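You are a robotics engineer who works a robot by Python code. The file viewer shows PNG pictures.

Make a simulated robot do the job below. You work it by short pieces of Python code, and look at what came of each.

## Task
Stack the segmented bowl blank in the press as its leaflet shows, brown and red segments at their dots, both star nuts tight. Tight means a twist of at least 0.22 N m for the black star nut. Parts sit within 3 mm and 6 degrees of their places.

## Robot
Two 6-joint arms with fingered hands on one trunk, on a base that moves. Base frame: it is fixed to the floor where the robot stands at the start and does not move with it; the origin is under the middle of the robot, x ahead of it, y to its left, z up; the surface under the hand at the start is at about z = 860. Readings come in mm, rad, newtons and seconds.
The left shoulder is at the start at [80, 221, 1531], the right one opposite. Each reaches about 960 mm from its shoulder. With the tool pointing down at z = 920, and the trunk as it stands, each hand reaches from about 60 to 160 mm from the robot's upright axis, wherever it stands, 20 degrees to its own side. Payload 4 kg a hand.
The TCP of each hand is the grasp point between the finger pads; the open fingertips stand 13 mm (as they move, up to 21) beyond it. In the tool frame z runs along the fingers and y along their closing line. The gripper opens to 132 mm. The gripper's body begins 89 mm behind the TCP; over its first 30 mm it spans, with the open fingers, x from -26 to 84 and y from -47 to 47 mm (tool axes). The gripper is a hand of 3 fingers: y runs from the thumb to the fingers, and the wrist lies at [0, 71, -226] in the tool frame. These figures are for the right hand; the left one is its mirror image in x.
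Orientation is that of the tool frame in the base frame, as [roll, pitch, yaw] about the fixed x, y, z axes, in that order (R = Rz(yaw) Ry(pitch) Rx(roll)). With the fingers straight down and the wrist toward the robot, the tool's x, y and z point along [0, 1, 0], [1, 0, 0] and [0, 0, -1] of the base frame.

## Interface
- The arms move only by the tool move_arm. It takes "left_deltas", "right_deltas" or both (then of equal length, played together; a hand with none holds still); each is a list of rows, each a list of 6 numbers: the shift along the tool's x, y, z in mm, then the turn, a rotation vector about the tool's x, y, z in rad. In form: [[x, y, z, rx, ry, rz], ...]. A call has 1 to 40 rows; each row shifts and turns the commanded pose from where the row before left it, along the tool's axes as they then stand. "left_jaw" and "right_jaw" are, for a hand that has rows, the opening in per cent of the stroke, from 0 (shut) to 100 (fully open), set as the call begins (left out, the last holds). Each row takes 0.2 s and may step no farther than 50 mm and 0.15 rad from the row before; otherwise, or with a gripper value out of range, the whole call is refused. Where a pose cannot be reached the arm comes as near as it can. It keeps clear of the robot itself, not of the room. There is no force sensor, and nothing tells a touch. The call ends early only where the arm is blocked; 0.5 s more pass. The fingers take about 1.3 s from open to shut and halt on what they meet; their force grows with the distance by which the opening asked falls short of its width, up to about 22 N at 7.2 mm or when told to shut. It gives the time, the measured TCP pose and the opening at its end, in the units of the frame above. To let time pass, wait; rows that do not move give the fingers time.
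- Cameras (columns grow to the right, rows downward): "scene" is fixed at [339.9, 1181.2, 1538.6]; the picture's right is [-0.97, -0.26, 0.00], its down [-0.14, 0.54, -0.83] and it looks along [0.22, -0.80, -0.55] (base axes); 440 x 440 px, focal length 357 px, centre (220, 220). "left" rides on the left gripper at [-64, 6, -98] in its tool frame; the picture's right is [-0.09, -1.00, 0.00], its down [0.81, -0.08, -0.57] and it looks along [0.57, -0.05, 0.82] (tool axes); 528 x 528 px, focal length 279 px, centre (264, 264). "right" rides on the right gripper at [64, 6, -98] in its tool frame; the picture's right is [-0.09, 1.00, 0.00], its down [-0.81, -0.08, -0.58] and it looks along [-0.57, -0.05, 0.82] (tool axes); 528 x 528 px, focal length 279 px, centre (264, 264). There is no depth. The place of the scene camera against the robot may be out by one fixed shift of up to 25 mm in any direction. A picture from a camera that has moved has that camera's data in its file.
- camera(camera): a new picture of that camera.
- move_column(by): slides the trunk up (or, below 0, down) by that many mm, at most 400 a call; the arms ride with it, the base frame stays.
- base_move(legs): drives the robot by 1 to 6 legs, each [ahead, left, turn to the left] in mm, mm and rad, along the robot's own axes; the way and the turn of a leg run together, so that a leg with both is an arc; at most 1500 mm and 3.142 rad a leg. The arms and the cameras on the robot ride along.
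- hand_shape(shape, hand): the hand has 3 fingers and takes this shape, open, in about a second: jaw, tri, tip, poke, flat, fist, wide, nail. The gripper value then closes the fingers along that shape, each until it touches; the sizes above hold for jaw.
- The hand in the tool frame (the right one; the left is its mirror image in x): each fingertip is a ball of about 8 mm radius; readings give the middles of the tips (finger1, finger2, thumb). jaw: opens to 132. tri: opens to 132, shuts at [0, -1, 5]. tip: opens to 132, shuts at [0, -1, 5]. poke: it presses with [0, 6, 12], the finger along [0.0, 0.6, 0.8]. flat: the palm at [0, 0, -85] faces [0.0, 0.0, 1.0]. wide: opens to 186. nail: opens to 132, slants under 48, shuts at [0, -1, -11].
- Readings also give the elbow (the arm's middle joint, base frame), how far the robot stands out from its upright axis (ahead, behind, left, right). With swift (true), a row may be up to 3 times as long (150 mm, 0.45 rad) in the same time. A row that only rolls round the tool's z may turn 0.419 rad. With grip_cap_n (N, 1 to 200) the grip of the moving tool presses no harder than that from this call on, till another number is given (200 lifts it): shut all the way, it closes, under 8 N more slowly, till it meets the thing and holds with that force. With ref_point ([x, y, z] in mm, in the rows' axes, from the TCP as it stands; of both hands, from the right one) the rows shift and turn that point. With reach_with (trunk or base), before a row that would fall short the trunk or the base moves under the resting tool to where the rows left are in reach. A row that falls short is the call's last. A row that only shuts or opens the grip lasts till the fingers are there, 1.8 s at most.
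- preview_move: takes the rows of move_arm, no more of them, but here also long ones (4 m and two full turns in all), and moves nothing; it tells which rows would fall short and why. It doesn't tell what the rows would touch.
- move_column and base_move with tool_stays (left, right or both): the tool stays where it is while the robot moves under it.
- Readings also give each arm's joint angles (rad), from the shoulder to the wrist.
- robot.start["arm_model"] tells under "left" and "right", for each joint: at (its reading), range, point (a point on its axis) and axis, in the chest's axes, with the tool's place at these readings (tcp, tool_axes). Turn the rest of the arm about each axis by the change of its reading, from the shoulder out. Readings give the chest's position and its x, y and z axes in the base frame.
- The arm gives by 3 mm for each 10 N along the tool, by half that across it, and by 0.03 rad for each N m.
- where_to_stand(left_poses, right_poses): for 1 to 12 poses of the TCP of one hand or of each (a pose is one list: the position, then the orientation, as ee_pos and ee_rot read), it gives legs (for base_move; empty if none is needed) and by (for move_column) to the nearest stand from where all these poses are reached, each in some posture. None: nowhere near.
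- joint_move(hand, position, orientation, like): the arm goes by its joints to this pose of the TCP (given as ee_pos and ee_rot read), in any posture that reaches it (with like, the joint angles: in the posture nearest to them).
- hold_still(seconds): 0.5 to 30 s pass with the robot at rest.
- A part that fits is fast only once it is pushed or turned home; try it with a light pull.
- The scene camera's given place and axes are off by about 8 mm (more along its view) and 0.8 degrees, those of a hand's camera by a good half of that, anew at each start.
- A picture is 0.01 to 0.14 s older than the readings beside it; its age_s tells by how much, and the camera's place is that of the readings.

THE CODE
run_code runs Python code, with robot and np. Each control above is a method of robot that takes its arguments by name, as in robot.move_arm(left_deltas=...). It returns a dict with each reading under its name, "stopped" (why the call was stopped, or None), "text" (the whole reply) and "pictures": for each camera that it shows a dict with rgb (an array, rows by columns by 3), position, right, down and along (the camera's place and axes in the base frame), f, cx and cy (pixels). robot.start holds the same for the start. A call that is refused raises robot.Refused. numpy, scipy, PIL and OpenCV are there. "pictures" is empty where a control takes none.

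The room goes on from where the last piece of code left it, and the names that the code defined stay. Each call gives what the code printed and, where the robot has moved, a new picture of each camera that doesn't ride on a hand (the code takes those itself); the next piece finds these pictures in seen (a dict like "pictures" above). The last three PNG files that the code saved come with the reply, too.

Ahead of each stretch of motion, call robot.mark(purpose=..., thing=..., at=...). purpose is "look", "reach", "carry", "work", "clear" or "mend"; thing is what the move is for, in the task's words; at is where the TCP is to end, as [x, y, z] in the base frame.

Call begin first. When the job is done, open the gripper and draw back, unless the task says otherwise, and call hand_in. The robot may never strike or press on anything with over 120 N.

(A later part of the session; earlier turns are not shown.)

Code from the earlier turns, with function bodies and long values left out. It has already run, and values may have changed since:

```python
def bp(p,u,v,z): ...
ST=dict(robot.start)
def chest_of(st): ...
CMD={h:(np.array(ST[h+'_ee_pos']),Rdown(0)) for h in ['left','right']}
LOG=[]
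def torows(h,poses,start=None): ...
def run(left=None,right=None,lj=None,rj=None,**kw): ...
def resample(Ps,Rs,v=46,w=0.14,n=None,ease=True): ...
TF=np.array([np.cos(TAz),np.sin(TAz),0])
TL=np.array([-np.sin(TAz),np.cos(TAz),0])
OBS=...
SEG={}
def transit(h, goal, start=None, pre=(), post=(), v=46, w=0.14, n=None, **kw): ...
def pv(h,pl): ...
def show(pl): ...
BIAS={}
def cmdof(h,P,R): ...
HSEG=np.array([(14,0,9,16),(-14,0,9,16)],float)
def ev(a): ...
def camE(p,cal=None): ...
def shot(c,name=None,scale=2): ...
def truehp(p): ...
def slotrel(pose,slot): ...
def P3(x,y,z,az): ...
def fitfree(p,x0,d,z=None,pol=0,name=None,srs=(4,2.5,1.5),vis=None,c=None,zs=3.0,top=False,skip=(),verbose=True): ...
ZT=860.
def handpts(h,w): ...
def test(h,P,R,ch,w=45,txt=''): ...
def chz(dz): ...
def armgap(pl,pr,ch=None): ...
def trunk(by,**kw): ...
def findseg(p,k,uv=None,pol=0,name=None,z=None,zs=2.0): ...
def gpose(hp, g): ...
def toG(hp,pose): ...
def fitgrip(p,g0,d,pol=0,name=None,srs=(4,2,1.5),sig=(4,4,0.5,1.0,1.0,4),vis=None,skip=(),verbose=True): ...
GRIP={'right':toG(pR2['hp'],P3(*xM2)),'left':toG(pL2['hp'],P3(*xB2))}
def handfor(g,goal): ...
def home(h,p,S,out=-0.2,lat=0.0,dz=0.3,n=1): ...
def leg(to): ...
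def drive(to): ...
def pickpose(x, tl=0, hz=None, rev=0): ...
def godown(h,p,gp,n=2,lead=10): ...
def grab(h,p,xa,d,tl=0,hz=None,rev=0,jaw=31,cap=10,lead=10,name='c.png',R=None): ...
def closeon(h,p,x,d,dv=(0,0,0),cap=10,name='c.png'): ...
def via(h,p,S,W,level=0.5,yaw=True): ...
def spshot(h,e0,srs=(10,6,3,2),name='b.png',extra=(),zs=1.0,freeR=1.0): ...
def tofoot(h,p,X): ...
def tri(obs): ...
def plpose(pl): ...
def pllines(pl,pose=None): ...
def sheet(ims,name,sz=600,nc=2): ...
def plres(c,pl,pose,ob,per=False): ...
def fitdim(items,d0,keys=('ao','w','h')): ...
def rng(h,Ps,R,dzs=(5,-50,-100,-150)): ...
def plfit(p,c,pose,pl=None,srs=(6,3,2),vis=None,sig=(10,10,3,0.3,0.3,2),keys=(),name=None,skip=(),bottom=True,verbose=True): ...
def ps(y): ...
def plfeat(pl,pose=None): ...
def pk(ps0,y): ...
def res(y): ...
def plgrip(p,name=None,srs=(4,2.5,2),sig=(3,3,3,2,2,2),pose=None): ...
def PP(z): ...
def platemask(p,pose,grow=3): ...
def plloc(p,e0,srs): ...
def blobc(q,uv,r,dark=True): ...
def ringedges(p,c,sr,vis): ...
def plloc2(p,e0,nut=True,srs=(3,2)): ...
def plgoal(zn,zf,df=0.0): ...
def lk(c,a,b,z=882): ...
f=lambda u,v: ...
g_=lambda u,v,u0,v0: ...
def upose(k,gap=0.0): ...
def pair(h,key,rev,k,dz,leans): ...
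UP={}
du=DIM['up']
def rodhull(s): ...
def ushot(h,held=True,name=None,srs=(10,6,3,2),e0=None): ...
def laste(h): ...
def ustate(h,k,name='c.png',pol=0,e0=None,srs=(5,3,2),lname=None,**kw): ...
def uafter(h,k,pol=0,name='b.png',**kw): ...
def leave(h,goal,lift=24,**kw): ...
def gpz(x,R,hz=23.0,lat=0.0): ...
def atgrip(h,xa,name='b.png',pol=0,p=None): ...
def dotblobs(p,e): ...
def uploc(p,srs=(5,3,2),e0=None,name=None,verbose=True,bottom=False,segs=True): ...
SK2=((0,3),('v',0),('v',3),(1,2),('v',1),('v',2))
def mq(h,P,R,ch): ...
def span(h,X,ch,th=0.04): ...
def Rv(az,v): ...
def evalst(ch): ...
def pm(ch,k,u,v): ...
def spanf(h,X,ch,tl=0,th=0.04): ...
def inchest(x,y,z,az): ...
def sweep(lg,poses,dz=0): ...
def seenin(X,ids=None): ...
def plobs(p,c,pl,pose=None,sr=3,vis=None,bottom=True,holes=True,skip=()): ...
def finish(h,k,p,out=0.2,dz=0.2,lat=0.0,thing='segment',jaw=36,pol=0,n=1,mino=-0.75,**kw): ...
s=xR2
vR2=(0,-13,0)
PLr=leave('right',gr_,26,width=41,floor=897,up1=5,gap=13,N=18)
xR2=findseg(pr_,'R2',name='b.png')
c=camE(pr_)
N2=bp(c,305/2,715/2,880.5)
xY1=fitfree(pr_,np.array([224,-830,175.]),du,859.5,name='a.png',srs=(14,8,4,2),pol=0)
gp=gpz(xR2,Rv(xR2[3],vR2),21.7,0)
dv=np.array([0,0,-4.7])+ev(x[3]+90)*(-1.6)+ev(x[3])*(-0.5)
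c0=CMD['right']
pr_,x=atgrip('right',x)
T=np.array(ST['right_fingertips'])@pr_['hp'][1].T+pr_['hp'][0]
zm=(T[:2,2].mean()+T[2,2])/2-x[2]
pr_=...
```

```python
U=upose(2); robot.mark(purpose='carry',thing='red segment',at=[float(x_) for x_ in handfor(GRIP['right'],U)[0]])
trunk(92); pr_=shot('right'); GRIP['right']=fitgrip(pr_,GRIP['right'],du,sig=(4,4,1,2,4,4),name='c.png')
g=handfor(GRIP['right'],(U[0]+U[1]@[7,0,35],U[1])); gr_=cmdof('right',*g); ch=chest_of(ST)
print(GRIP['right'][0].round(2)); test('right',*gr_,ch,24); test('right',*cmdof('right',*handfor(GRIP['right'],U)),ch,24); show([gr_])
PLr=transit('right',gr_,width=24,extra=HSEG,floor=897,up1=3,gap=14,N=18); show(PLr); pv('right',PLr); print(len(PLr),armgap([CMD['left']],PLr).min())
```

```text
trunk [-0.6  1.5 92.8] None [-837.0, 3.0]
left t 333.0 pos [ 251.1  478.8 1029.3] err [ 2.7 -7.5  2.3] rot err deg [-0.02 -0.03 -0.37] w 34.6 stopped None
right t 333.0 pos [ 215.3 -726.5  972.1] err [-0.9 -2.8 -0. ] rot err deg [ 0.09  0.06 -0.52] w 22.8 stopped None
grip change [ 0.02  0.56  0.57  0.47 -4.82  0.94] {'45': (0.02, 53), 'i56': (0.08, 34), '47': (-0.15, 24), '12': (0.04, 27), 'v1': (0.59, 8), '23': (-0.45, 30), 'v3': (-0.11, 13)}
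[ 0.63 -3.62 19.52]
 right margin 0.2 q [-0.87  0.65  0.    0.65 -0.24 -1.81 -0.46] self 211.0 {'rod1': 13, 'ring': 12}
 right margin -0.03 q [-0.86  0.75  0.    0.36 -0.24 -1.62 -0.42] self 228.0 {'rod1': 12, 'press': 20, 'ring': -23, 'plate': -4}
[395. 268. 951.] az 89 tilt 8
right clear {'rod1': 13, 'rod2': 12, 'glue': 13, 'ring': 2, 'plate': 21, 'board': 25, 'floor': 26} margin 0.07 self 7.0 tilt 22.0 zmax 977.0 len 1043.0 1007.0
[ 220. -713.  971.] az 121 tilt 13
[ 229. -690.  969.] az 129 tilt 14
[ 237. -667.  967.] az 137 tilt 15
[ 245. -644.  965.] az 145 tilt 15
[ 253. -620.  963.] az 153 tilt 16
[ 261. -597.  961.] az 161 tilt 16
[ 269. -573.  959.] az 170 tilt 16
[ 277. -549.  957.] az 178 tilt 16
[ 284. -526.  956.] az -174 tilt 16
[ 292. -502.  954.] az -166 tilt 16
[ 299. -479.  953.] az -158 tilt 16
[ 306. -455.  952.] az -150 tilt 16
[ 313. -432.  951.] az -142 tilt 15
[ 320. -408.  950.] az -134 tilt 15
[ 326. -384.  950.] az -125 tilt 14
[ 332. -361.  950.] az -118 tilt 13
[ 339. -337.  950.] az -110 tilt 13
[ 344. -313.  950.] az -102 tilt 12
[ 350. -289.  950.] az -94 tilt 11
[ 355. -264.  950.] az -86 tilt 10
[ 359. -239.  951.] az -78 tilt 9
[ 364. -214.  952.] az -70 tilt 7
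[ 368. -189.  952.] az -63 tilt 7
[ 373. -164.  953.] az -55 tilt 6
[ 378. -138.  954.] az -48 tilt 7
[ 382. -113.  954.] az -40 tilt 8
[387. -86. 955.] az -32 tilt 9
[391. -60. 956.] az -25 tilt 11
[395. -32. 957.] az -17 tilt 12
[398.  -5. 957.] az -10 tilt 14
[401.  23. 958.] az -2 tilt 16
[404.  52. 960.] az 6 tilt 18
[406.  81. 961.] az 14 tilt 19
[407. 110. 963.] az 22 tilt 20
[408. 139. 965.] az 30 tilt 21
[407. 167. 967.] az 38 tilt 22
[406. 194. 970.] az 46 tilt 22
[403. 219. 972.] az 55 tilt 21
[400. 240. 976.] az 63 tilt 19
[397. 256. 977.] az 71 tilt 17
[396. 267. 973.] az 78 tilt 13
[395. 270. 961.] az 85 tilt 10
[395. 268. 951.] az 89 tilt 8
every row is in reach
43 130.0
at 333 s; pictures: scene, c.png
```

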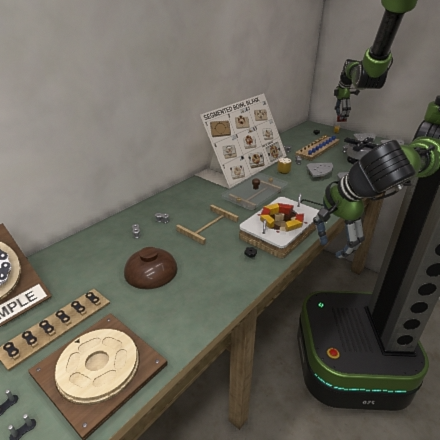

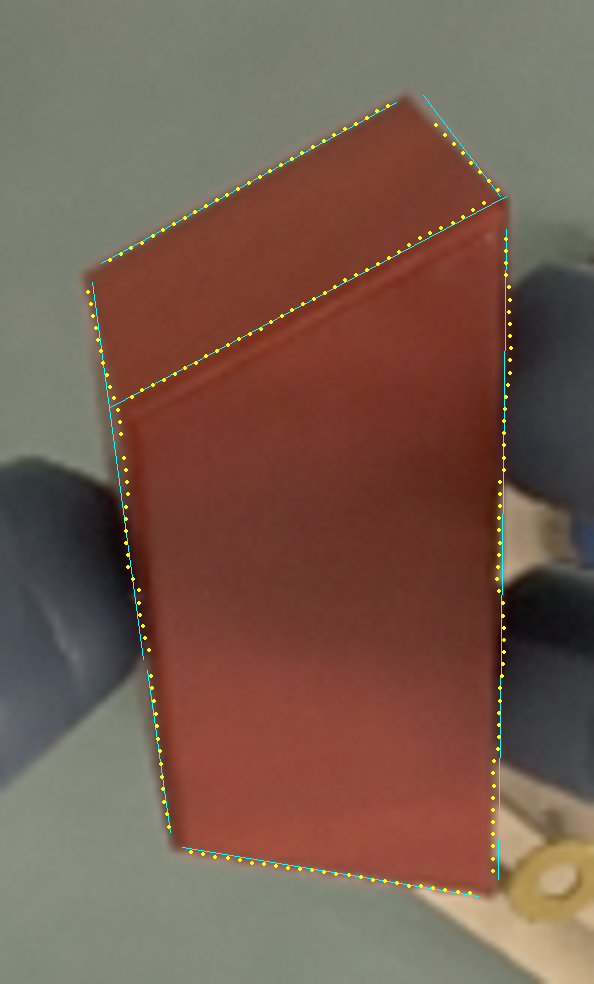

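```python
q=[q for q in LOG if q['cam']=='right' and abs(q['st']['t']-331.3)<0.05][0]
g_a=fitgrip(q,toG(q['hp'],P3(*x)),du,sig=(4,4,1,0.5,0.5,4),skip=((2,3),))
GRIP['right']=fitgrip(pr_,g_a,du,sig=(4,4,1,1,1,4),name='c.png',skip=((2,3),),srs=(2,1.5)); print(GRIP['right'][0].round(2))
g=handfor(GRIP['right'],(U[0]+U[1]@[7,0,35],U[1])); gr_=cmdof('right',*g)
test('right',*gr_,ch,24); test('right',*cmdof('right',*handfor(GRIP['right'],U)),ch,24); show([gr_])
PLr=transit('right',gr_,width=24,extra=HSEG,floor=897,up1=3,gap=14,N=18,w=0.146); pv('right',PLr); print(len(PLr),armgap([CMD['left']],PLr).min()); show(PLr[-8:])
```

```text
grip change [-1.66 -0.06  0.34 -0.05 -0.51 -2.5 ] {'45': (0.0, 53), 'i56': (-0.15, 34), 'i67': (0.38, 28), '47': (0.08, 23), '12': (-0.02, 27), 'v1': (-0.59, 11), 'v3': (-0.51, 6)}
grip change [ 0.1   0.15 -0.23 -0.86 -0.84 -0.25] {'45': (-0.07, 53), 'i56': (0.1, 34), '47': (-0.04, 23), '12': (-0.02, 27), 'v1': (-0.13, 10), 'v3': (-0.73, 8)}
[-0.11 -5.01 19.98]
 right margin 0.2 q [-0.85  0.58  0.    0.79 -0.21 -1.81 -0.51] self 201.0 {'rod1': 15, 'ring': 12}
 right margin 0.17 q [-0.84  0.62  0.    0.61 -0.21 -1.67 -0.49] self 210.0 {'rod1': 13, 'press': 19, 'ring': -23, 'plate': -4}
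[395. 267. 952.] az 90 tilt 12
right clear {'rod1': 15, 'rod2': 11, 'glue': 15, 'ring': 3, 'plate': 22} margin 0.07 self 7.0 tilt 20.0 zmax 975.0 len 1036.0 1007.0
every row is in reach
42 146.0
[408. 175. 965.] az 37 tilt 20
[408. 200. 967.] az 45 tilt 20
[406. 221. 970.] az 53 tilt 20
[403. 239. 973.] az 62 tilt 18
[401. 253. 975.] az 70 tilt 16
[398. 263. 971.] az 78 tilt 15
[396. 267. 961.] az 86 tilt 13
[395. 267. 952.] az 90 tilt 12
at 333 s; pictures: scene, c.png
```

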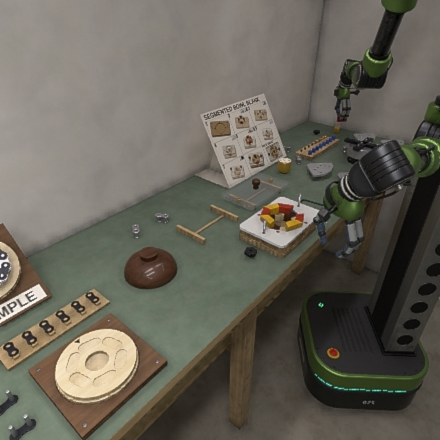

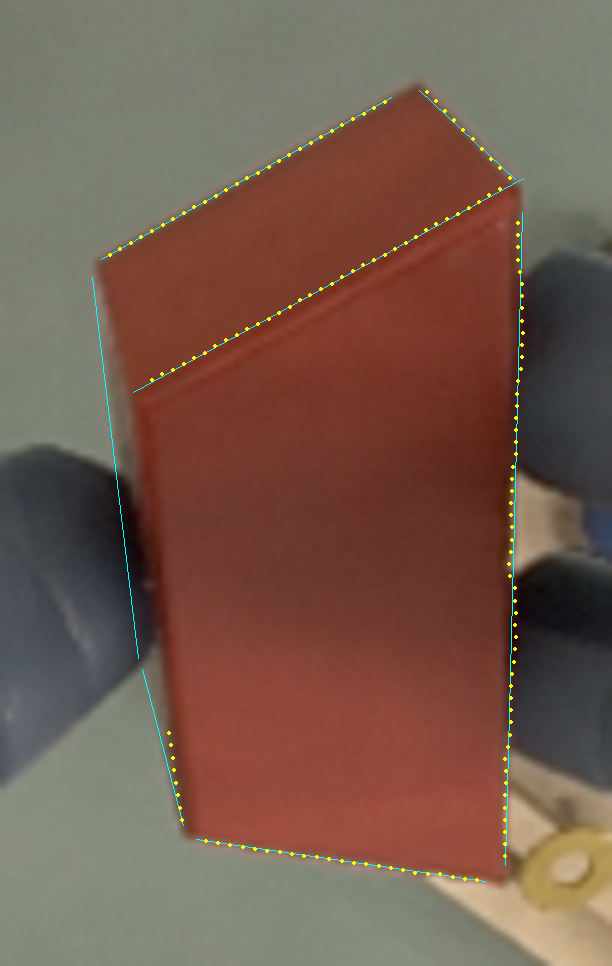

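```python
def fit40(h,PL_):
    if len(PL_)<=40: return PL_
    c0=CMD[h]; L_=resample([c0[0]]+[a for a,b in PL_],[c0[1]]+[b for a,b in PL_],46,0.14,40,ease=False); r_=np.array(torows(h,L_)); m=np.linalg.norm(r_[:,3:],axis=1).max(); print('max step',m)
    return L_ if m<0.1495 else PL_
PLr=fit40('right',PLr)
if pv('right',PLr):
    run(right=PLr)
    pr_=ushot('right',True,'a.png',e0=np.array([0,0,-1,0,0,0.])); GRIP['right']=fitgrip(pr_,GRIP['right'],du,name='c.png',sig=(4,4,0.5,1,1,4),skip=((2,3),),srs=(3,1.5))
    print(slotrel(gpose(truehp(pr_),GRIP['right']),upose(2)))
```

```text
max step 0.146094084205012
every row is in reach
right t 342.1 pos [401.  264.9 957. ] err [ 6.1 -2.5  4.8] rot err deg [-0.18 -0.07 -0.65] w 21.8 stopped None
locate 176 [-0.57  1.65 -0.53  0.09  0.14 -0.05] dots [2] [ 0.1 -0.7] {'t0': (0.02, 36), 't1': (-0.12, 20), 't2': (0.06, 69), 'ot2': (1.78, 5), 'd2': (-0.12, 20)}
grip change [ 0.15 -0.11 -0.59  1.35 -0.41  0.15] {'45': (-0.32, 52), 'i56': (-0.04, 33), '47': (0.04, 23), '12': (0.0, 27), 'v1': (-0.27, 11), 'v3': (-0.66, 9)}
[ 6.85 -4.56 34.31  1.54 -0.39 -0.51]
at 342 s; pictures: scene, a.png, c.png
```

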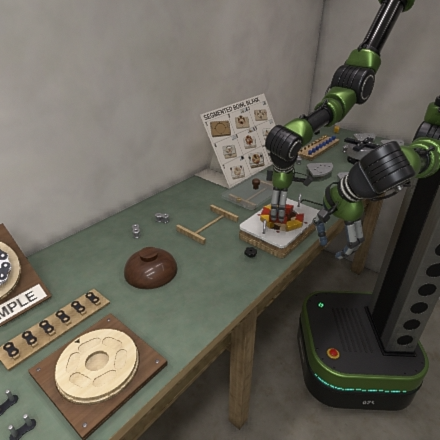

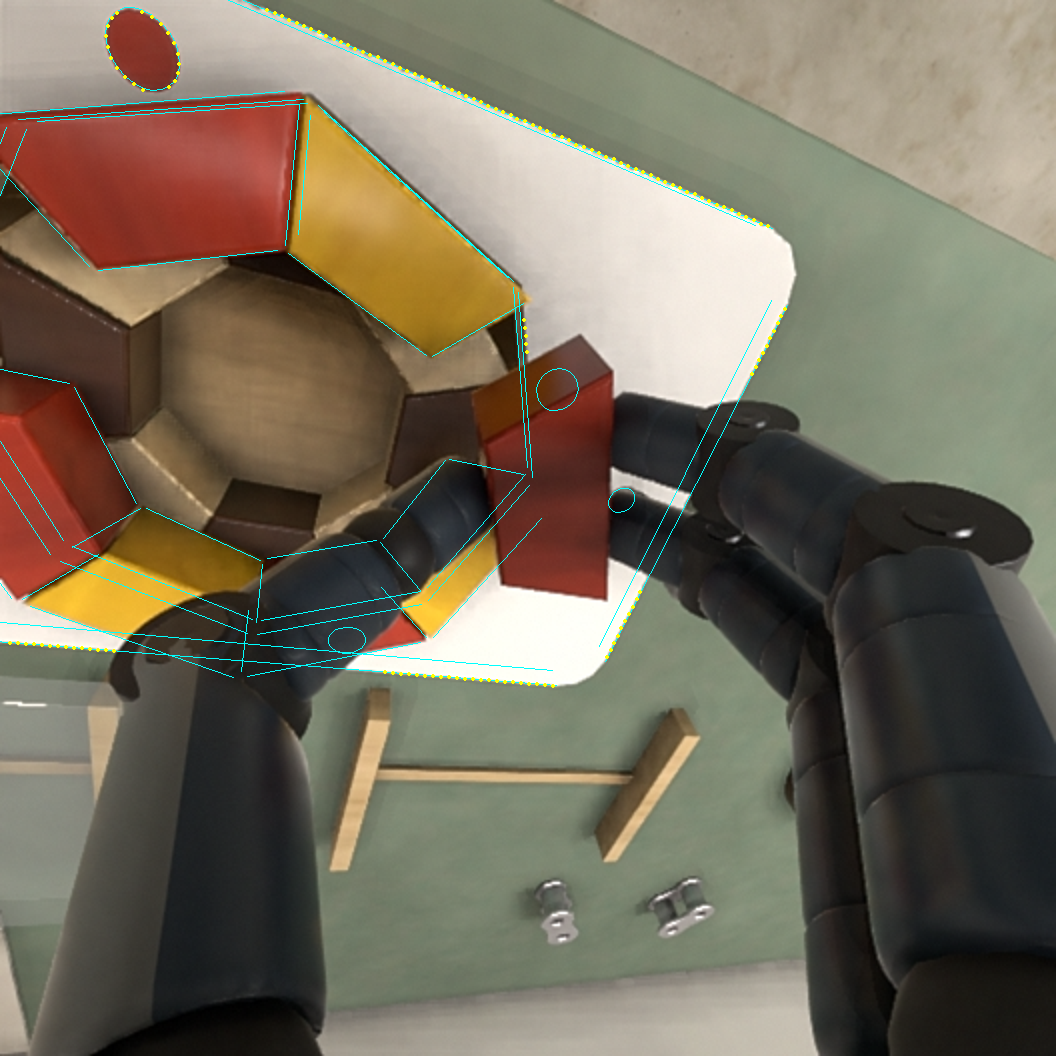

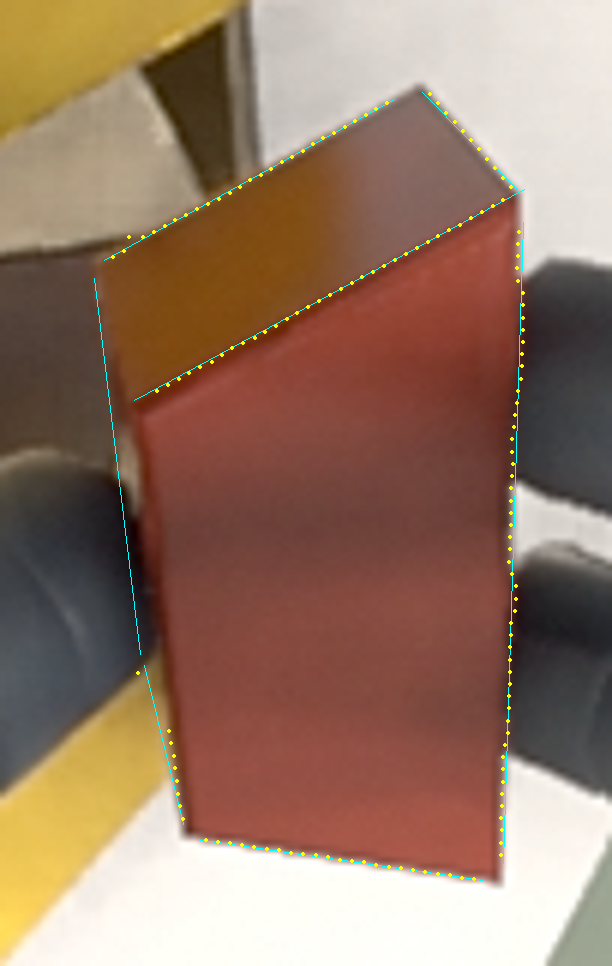

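```python
S=upose(2); Lr=via('right',pr_,S,[((9,0.1,30),1),((8,0.1,12),2)],level=0.5)
run(right=Lr); pr_=ustate('right',2,name='c.png',lname='a.png',skip=((2,3),),sig=(4,4,0.5,0.5,0.5,4))
```

```text
right t 343.1 pos [394.8 265.9 934. ] err [ 4.8 -2.9  4.1] rot err deg [ 0.11 -0.22 -0.48] w 21.8 stopped None
locate 177 [-0.4   1.79  0.13 -0.04  0.12 -0.06] dots [2] [-0.1 -1.3] {'t0': (0.05, 30), 't1': (-0.1, 19), 't2': (0.04, 77), 'd2': (0.13, 20)}
grip change [-0.19  0.27  0.33  0.52  0.03  0.04] {'45': (-0.1, 52), 'i56': (-0.17, 34), '47': (-0.07, 23), '12': (0.36, 27), 'v1': (-0.13, 11), 'v3': (-0.47, 12)}
  in slot 2 out,lat,z,tilts,yaw [ 8.28  0.09 13.32  1.02 -0.3   0.2 ]
at 343 s; pictures: scene, a.png, c.png
```

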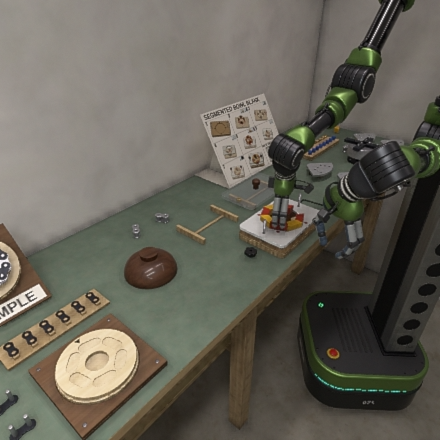

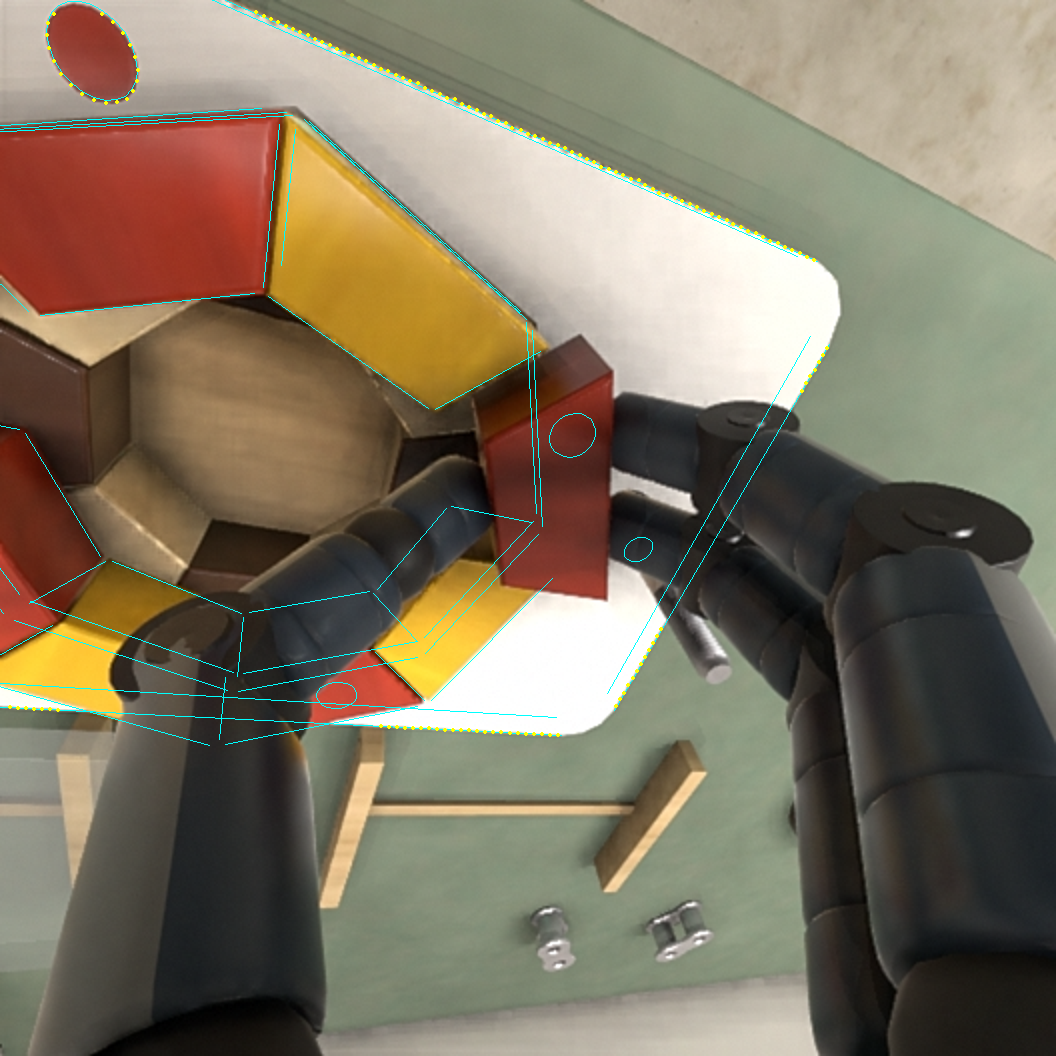

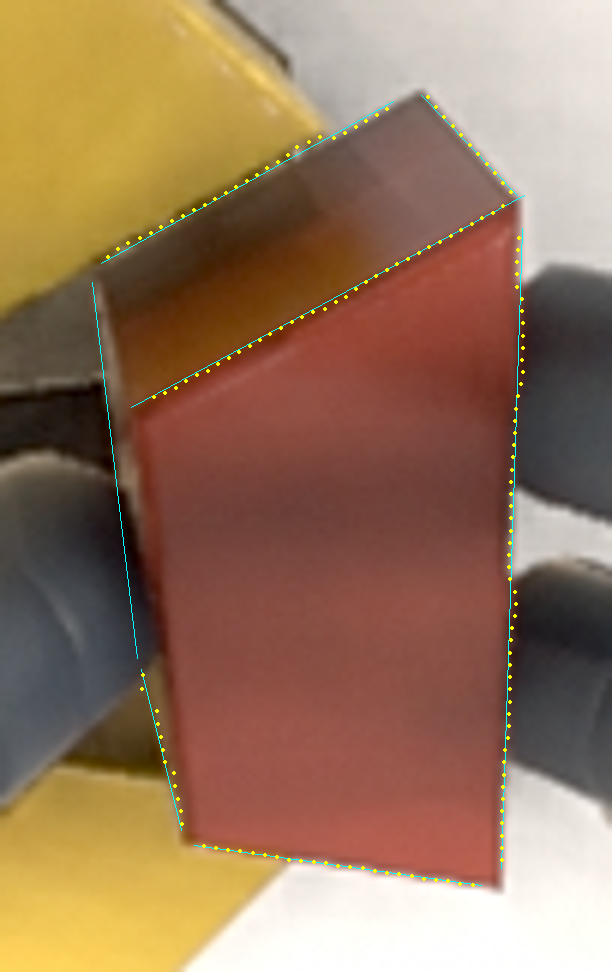

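```python
run(right=home('right',pr_,S,out=-1.0,lat=0.1,dz=9.5,n=2)); pr_=ustate('right',2,name='c.png',lname='a.png',skip=SK2+((2,3),),sig=(4,4,0.3,0.3,0.3,4),srs=(3,2))
```

```text
right t 343.8 pos [395.2 256.7 931.5] err [ 5.5 -2.8  5.4] rot err deg [ 0.11 -0.22 -0.54] w 21.8 stopped None
locate 178 [-0.04  2.53 -0.39  0.16  0.15 -0.07] dots [2] [-0.4 -2.4] {'t0': (0.05, 36), 't1': (-0.13, 22), 't2': (0.06, 73), 'd2': (0.19, 16)}
grip change [ 0.06 -0.23 -0.12  0.09 -0.01  0.08] {'45': (-0.08, 52), 'i56': (-0.32, 34), '47': (0.04, 23)}
  in slot 2 out,lat,z,tilts,yaw [-0.14 -0.91 10.11  1.19 -0.46  0.23]
at 344 s; pictures: scene, a.png, c.png
```

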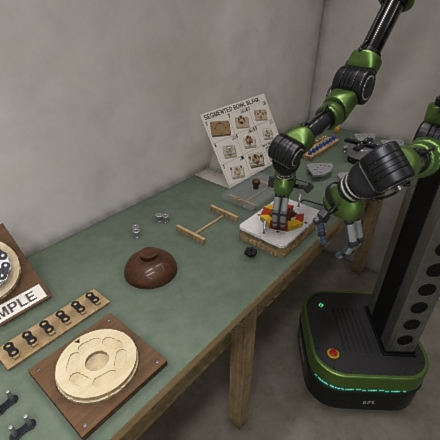

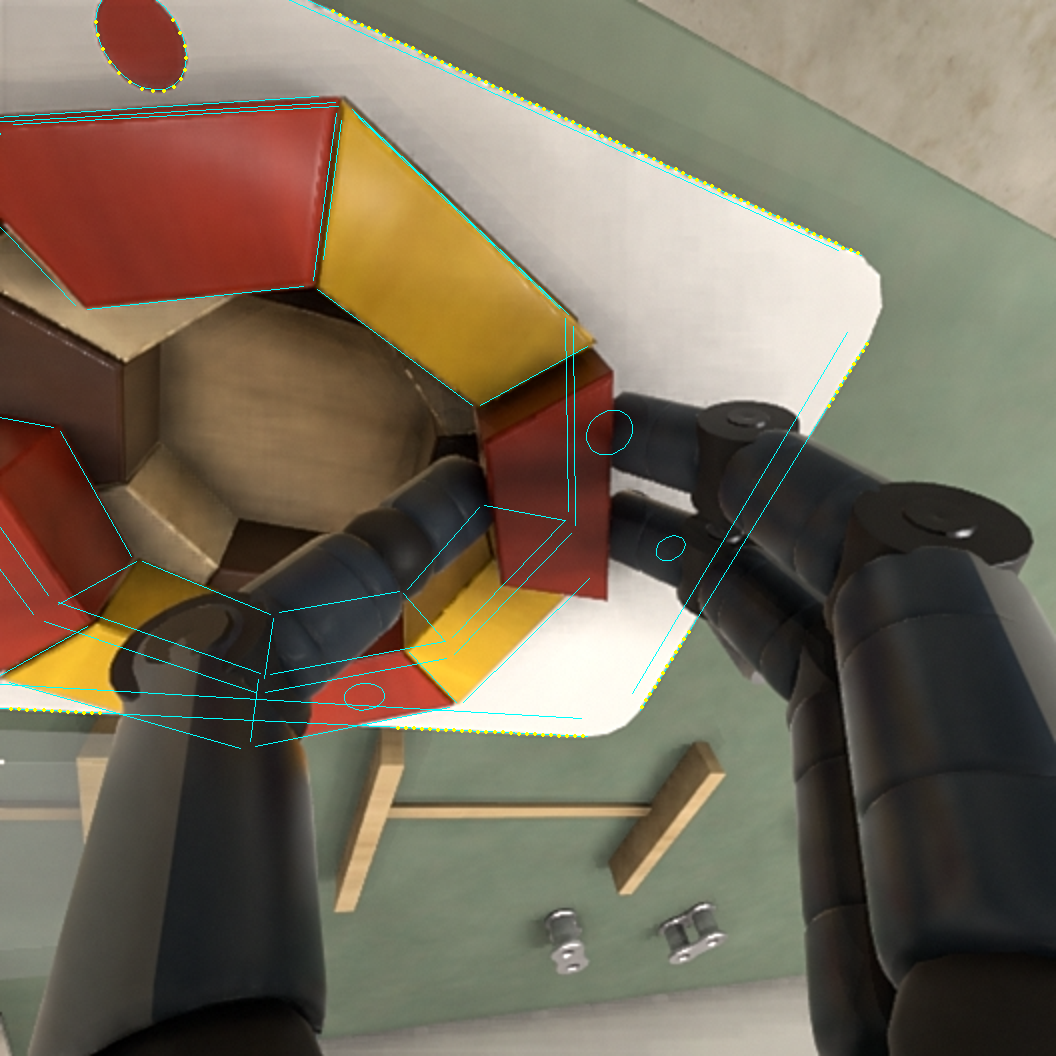

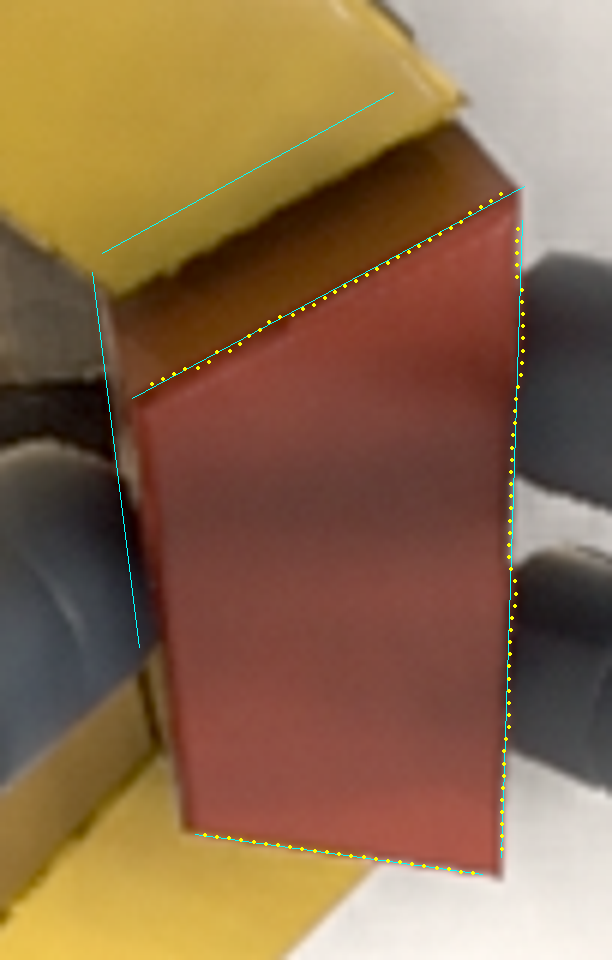

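```python
run(right=home('right',pr_,S,out=-0.4,lat=-0.2,dz=0.6,n=2)); pr_=ustate('right',2,name='c.png',lname='a.png',skip=SK2+((2,3),),sig=(4,4,0.3,0.3,0.3,4),srs=(3,2))
```

```text
right t 344.6 pos [394.8 257.5 919.3] err [ 5.9 -1.8  2.8] rot err deg [ 0.11 -0.05 -0.3 ] w 21.8 stopped None
locate 179 [-0.96  0.77 -0.1   0.19  0.32 -0.09] dots [2] [ 0.1 -3.9] {'t0': (0.1, 30), 't1': (-0.24, 21), 't2': (0.06, 77)}
grip change [-0.26  0.42  0.44 -0.36 -0.04  0.07] {'45': (0.11, 53), 'i56': (0.63, 34), '47': (-0.65, 23)}
  in slot 2 out,lat,z,tilts,yaw [-1.11  0.51  0.21  0.92 -0.45  0.33]
at 345 s; pictures: scene, a.png, c.png
```

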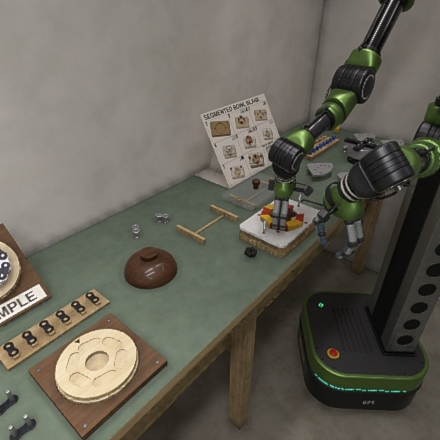

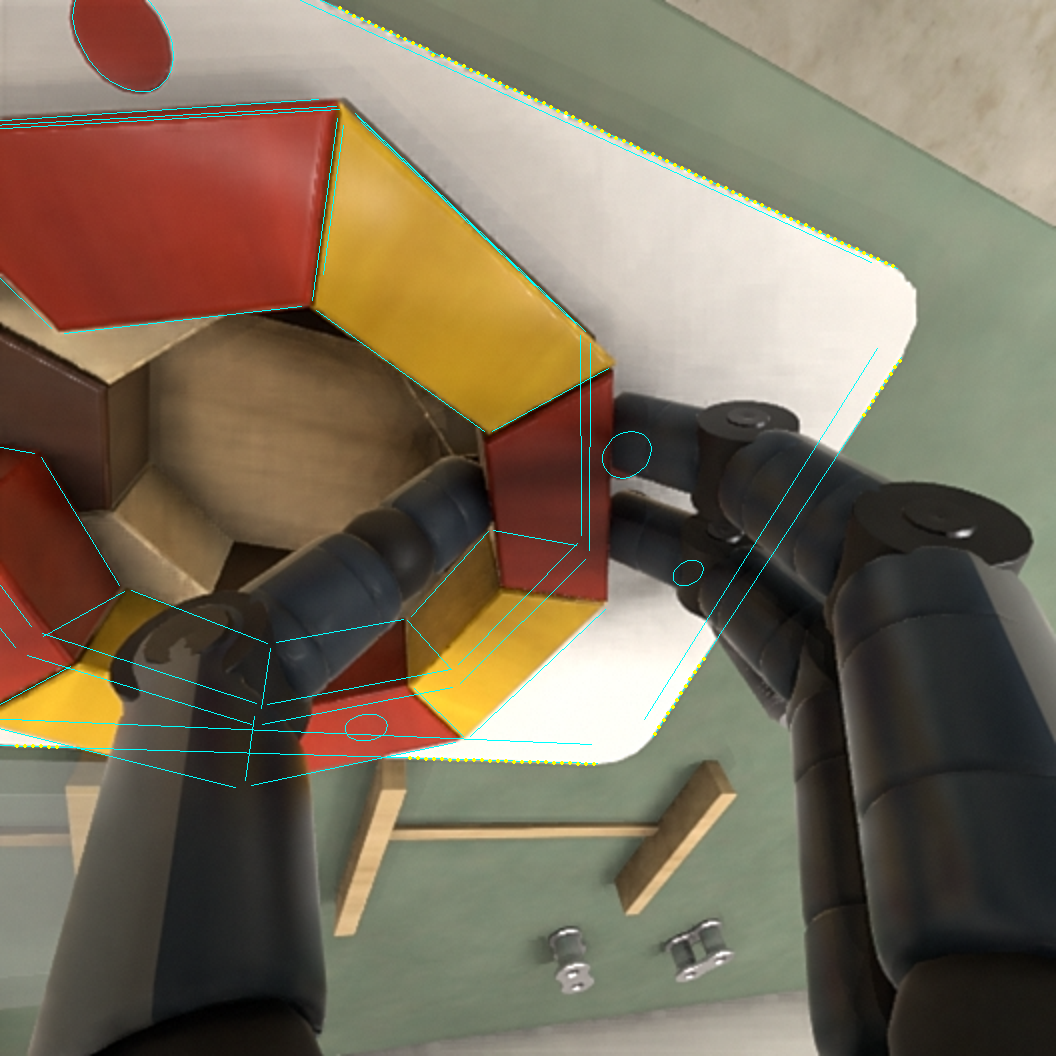

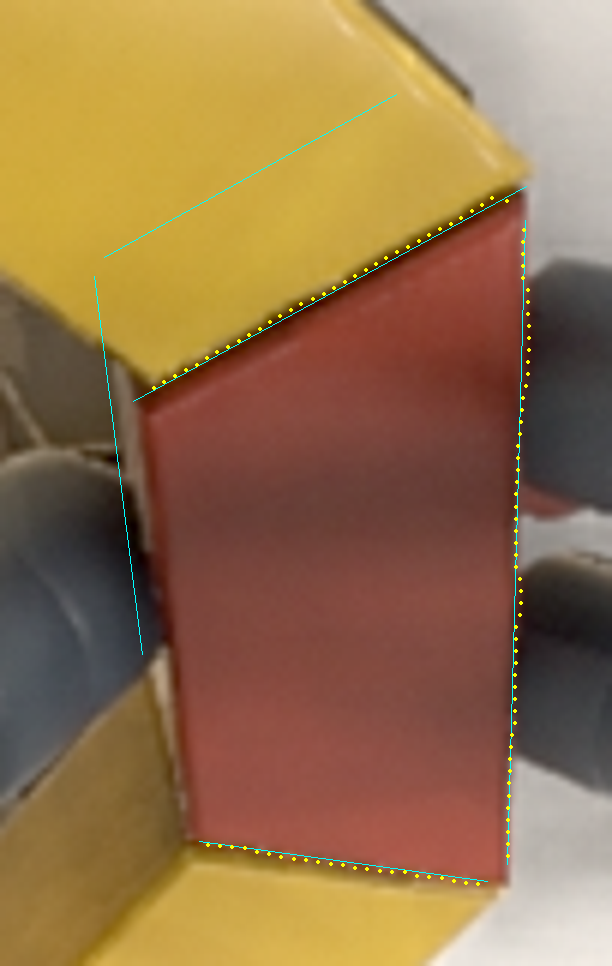

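```python
robot.mark(purpose='clear',thing='red segment',at=[float(x_) for x_ in handfor(GRIP['right'],S)[0]])
run(right=[CMD['right']],rj=36/1.32); UP[2]=upose(2,0.6); pr_=shot('right','a.png')
c=camE(LOG[19]); print('side wall l',[(bp(c,u_/2,v_/2,860)@TL).round() for u_,v_ in ((228,0),(280,245),(335,490))])
c=camE(LOG[4]); print('side wall l',[(bp(c,u_/2,v_/2,860)@TL).round() for u_,v_ in ((300,870),(510,900))])
for v in [(0,0,18),(0,0,22),(0,-6,18),(0,-6,21),(0,-10,16),(0,-10,19)]:
    s=SEG['Y1']; line=[]
    for dz in (-30,-50,-70,-90):
        m,Q=pm(chz(dz),'Y1',5,v); line.append('%5.2f/%5.2f'%(m[:2].min(),m[2:].min()))
    H=handpts('right',41); X=np.r_[s[:2],884]+H[:,:3]@Rv(s[2],v).T; d_=OBS['wall2'](X)-H[:,3]
    print(v,'room',d_.min().round(),d_.argmin(),'J7',Q[0,6].round(1),Q[2,6].round(1),' '.join(line))
```

```text
right t 345.8 pos [394.8 257.5 919.4] err [ 5.9 -1.8  2.9] rot err deg [ 0.22 -0.22 -0.54] w 36.6 stopped None
side wall l [np.float64(-731.0), np.float64(-732.0), np.float64(-734.0)]
side wall l [np.float64(-734.0), np.float64(-727.0)]
(0, 0, 18) room 12.0 10 J7 1.3 -2.7 -0.09/ 0.36  0.12/ 0.33  0.12/ 0.29  0.12/ 0.26
(0, 0, 22) room 20.0 10 J7 1.3 -2.7  0.04/ 0.38  0.13/ 0.34  0.13/ 0.30  0.13/ 0.27
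(0, -6, 18) room 16.0 10 J7 1.4 -2.8 -0.07/ 0.28  0.14/ 0.25  0.16/ 0.22  0.16/ 0.20
(0, -6, 21) room 22.0 10 J7 1.4 -2.8  0.04/ 0.29  0.17/ 0.26  0.17/ 0.23  0.17/ 0.20
(0, -10, 16) room 15.0 10 J7 1.5 -2.8 -0.15/ 0.24  0.05/ 0.21  0.19/ 0.19  0.19/ 0.16
(0, -10, 19) room 21.0 10 J7 1.4 -2.8 -0.04/ 0.24  0.17/ 0.21  0.19/ 0.19  0.19/ 0.16
at 346 s; pictures: scene, a.png
```

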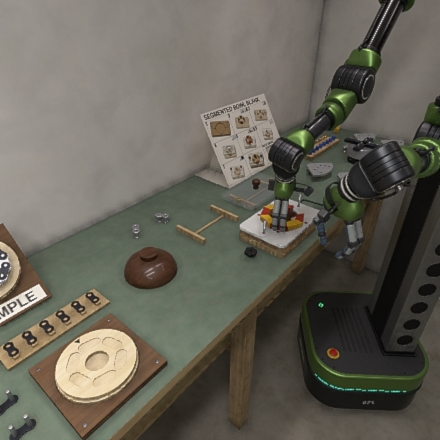

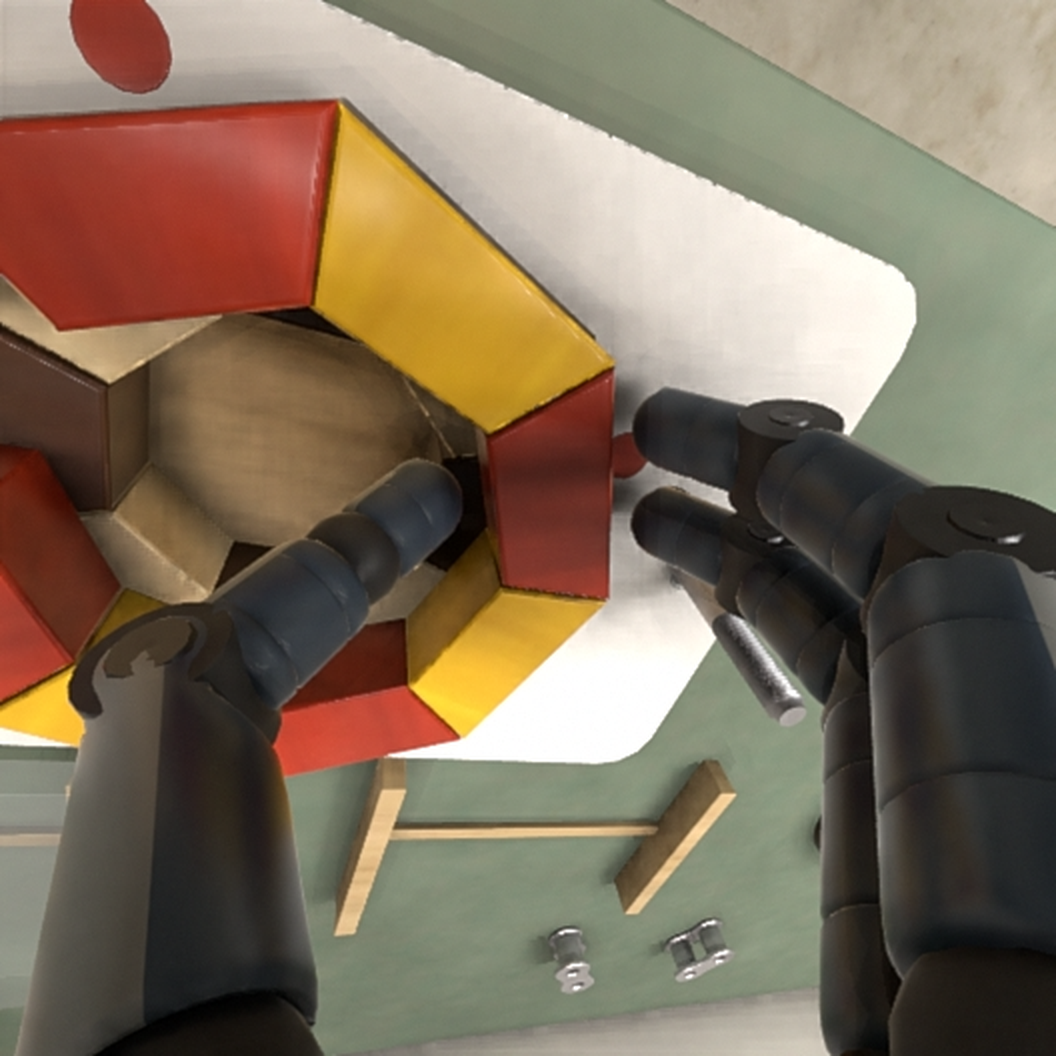

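```python
OBS['wall2']=lambda X:X@TL+729
vY1=(0,-6,15); s=xY1; BIAS['right']=(np.array([1.5,2.5,0]),np.eye(3))
gp=gpz(s,Rv(s[3],vY1),21.2+34+74); gr_=cmdof('right',*gp); test('right',*gr_,chest_of(ST),41)
print(pm(chz(-74),'Y1',5,vY1)[0].round(2))
PLr=leave('right',gr_,30,width=41,floor=897,gap=14,N=18); show(PLr); pv('right',PLr); print(len(PLr),armgap([CMD['left']],PLr).min())
```

```text
right margin 0.16 q [ 1.7   0.57 -0.    0.89  0.6  -1.18  1.48] self 255.0 {'wall2': 20}
[0.16 0.16 0.25 0.22]
right clear {'wall2': 20, 'rod1': 16, 'glue': 13, 'ring': 4, 'plate': 23} margin 0.07 self 7.0 tilt 23.0 zmax 988.0 len 1137.0 1103.0
[389. 259. 947.] az 90 tilt 12
[397. 252. 956.] az 87 tilt 13
[408. 232. 966.] az 80 tilt 15
[417. 208. 968.] az 72 tilt 18
[423. 182. 965.] az 65 tilt 20
[427. 154. 962.] az 57 tilt 21
[429. 124. 959.] az 49 tilt 22
[430.  92. 957.] az 41 tilt 23
[430.  60. 956.] az 33 tilt 23
[429.  28. 955.] az 25 tilt 22
[427.  -4. 955.] az 17 tilt 22
[425. -36. 955.] az 9 tilt 21
[422. -68. 956.] az 1 tilt 21
[419. -99. 957.] az -6 tilt 20
[ 416. -131.  958.] az -14 tilt 20
[ 412. -162.  959.] az -22 tilt 19
[ 408. -193.  959.] az -30 tilt 19
[ 405. -224.  960.] az -37 tilt 19
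[ 400. -255.  960.] az -45 tilt 19
[ 395. -288.  959.] az -53 tilt 19
[ 389. -320.  959.] az -61 tilt 19
[ 382. -352.  959.] az -69 tilt 19
[ 375. -385.  959.] az -77 tilt 19
[ 367. -418.  959.] az -85 tilt 19
[ 358. -451.  960.] az -93 tilt 19
[ 349. -485.  960.] az -102 tilt 19
[ 339. -519.  961.] az -110 tilt 19
[ 329. -552.  963.] az -118 tilt 19
[ 318. -586.  964.] az -126 tilt 19
[ 306. -620.  966.] az -134 tilt 19
[ 294. -654.  968.] az -142 tilt 19
[ 282. -687.  971.] az -150 tilt 18
[ 269. -720.  974.] az -157 tilt 18
[ 257. -753.  978.] az -165 tilt 17
[ 244. -785.  982.] az -173 tilt 17
[ 231. -816.  986.] az 179 tilt 16
[ 224. -831.  988.] az 175 tilt 16
every row is in reach
37 145.0
at 346 s; pictures: scene
```

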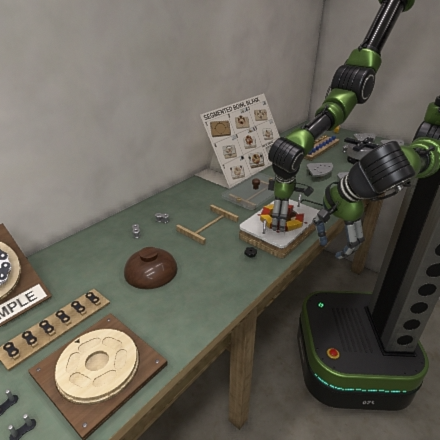

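```python
robot.mark(purpose='reach',thing='yellow segment',at=[float(s[0]),float(s[1]),ZT+22])
r=run(right=PLr,rj=41/1.32)
if not r['stopped']:
    trunk(-74); pr_=shot('right','a.png'); xY1=findseg(pr_,'Y1',name='b.png',z=860.)
```

```text
right t 354.4 pos [ 218.4 -830.8  990. ] err [-5.8  0.   1.7] rot err deg [ 0.24 -0.17 -0.1 ] w 40.2 stopped None
trunk [  0.3  -0.5 -73.2] None [-763.0, 77.0]
left t 355.9 pos [251.9 478.4 957.4] err [ 3.5 -7.9  4.4] rot err deg [ 0.07 -0.1  -0.37] w 34.6 stopped None
right t 355.9 pos [ 219.5 -830.4  918.7] err [-4.7  0.4  4.4] rot err deg [ 0.24 -0.17 -0.1 ] w 40.2 stopped None
seg [ 222.68 -832.32  860.65  175.81] {'45': (0.1, 46), '67': (0.57, 30), '47': (0.18, 20), '12': (-0.14, 19)}
at 356 s; pictures: scene, a.png, b.png
```

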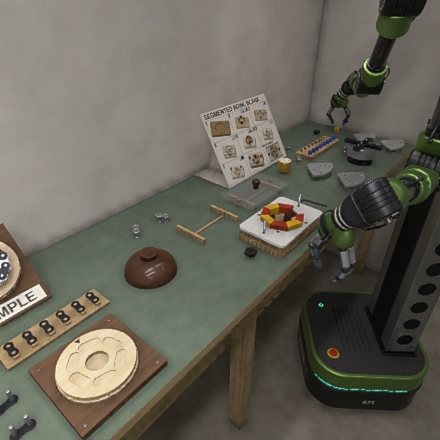

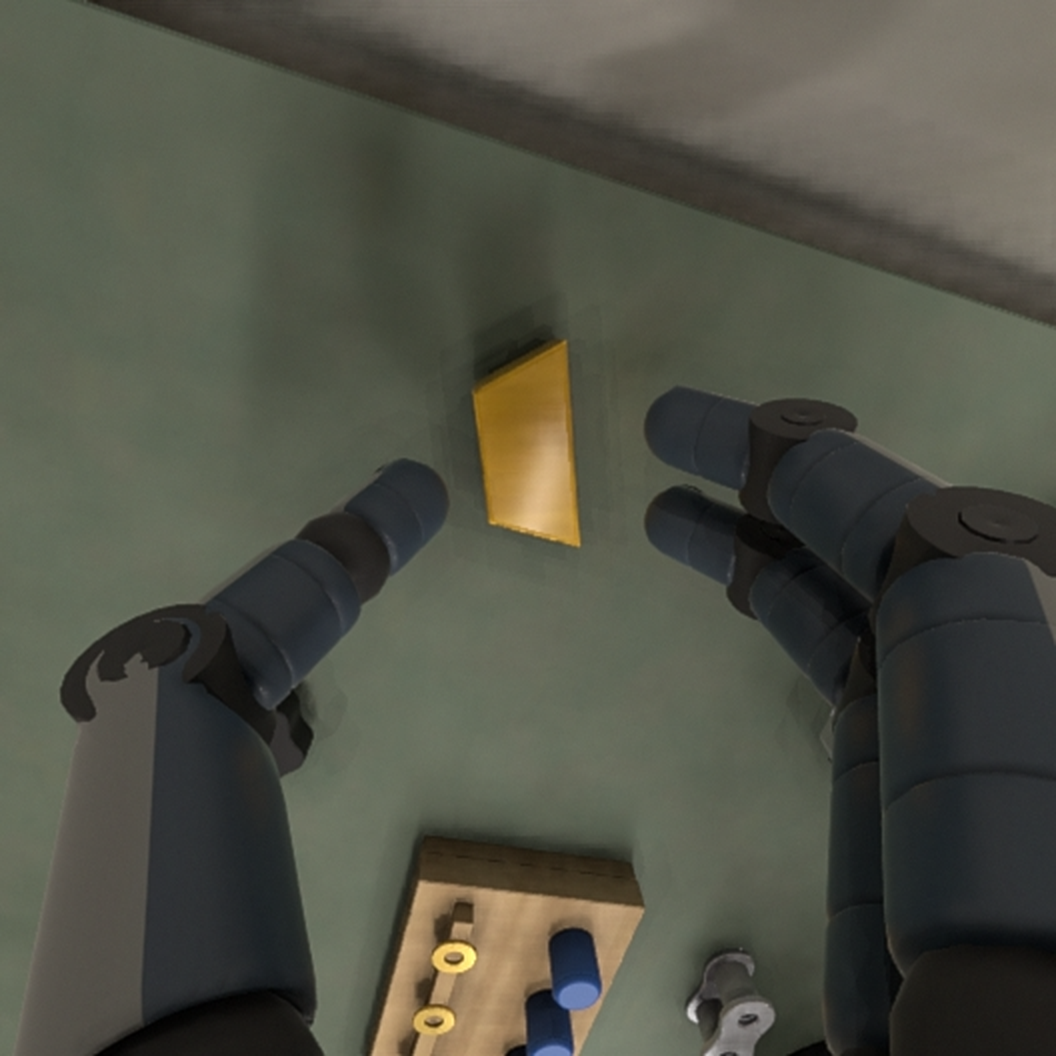

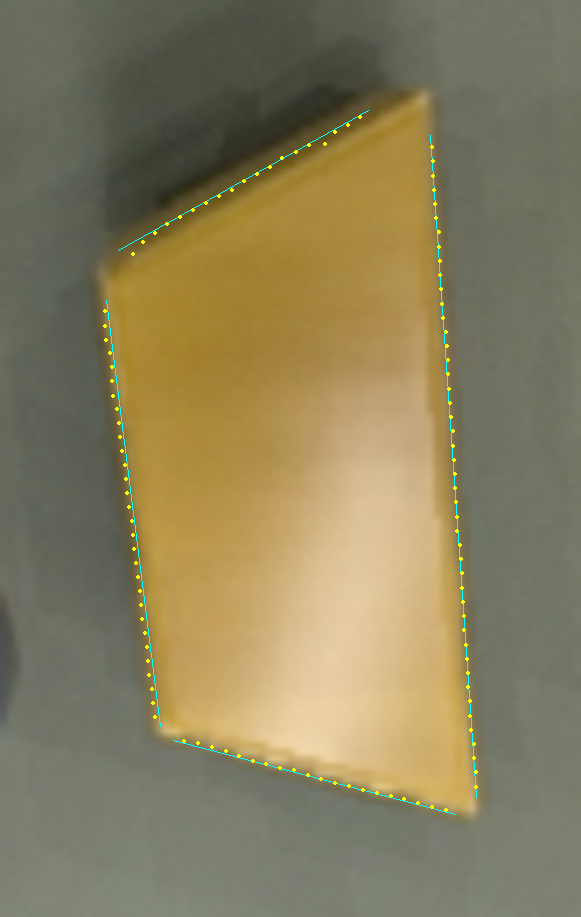

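```python
c=camE(pr_); print('wall l',[(bp(c,u_/2,v_/2,860)@TL).round() for u_,v_ in ((80,0),(560,160),(1050,322))],'camera l',(c['position']@TL).round())
xY1[2]=860.8
gp=gpz(xY1,Rv(xY1[3],vY1),21.6,0); test('right',*gp,chest_of(ST),41)
run(right=godown('right',pr_,gp,n=3,lead=10))
pr_,x=atgrip('right',xY1)
```

```text
wall l [np.float64(-728.0), np.float64(-730.0), np.float64(-732.0)] camera l -685.0
 right margin 0.16 q [ 1.7   0.6  -0.    0.74  0.63 -1.09  1.4 ] self 263.0 {'wall2': 19}
right t 357.3 pos [ 222.2 -831.3  882. ] err [-4.8  0.4  4.1] rot err deg [ 0.43 -0.28 -0.55] w 40.2 stopped None
seg [ 222.07 -833.54  861.52  175.6 ] {'45': (-0.1, 60), 'i56': (0.03, 32), '67': (-0.43, 39), '47': (-0.17, 26), '12': (0.19, 25), 'v2': (0.2, 3), 'v1': (0.15, 5)}
tips in segment frame (out,lat,z) [[27.9, 11.7, 21.4], [29.8, -12.1, 14.7], [-29.3, -0.3, 13.1]] yaw 0.43 grip [-3.35 -2.13 19.93]
at 357 s; pictures: scene, b.png
```

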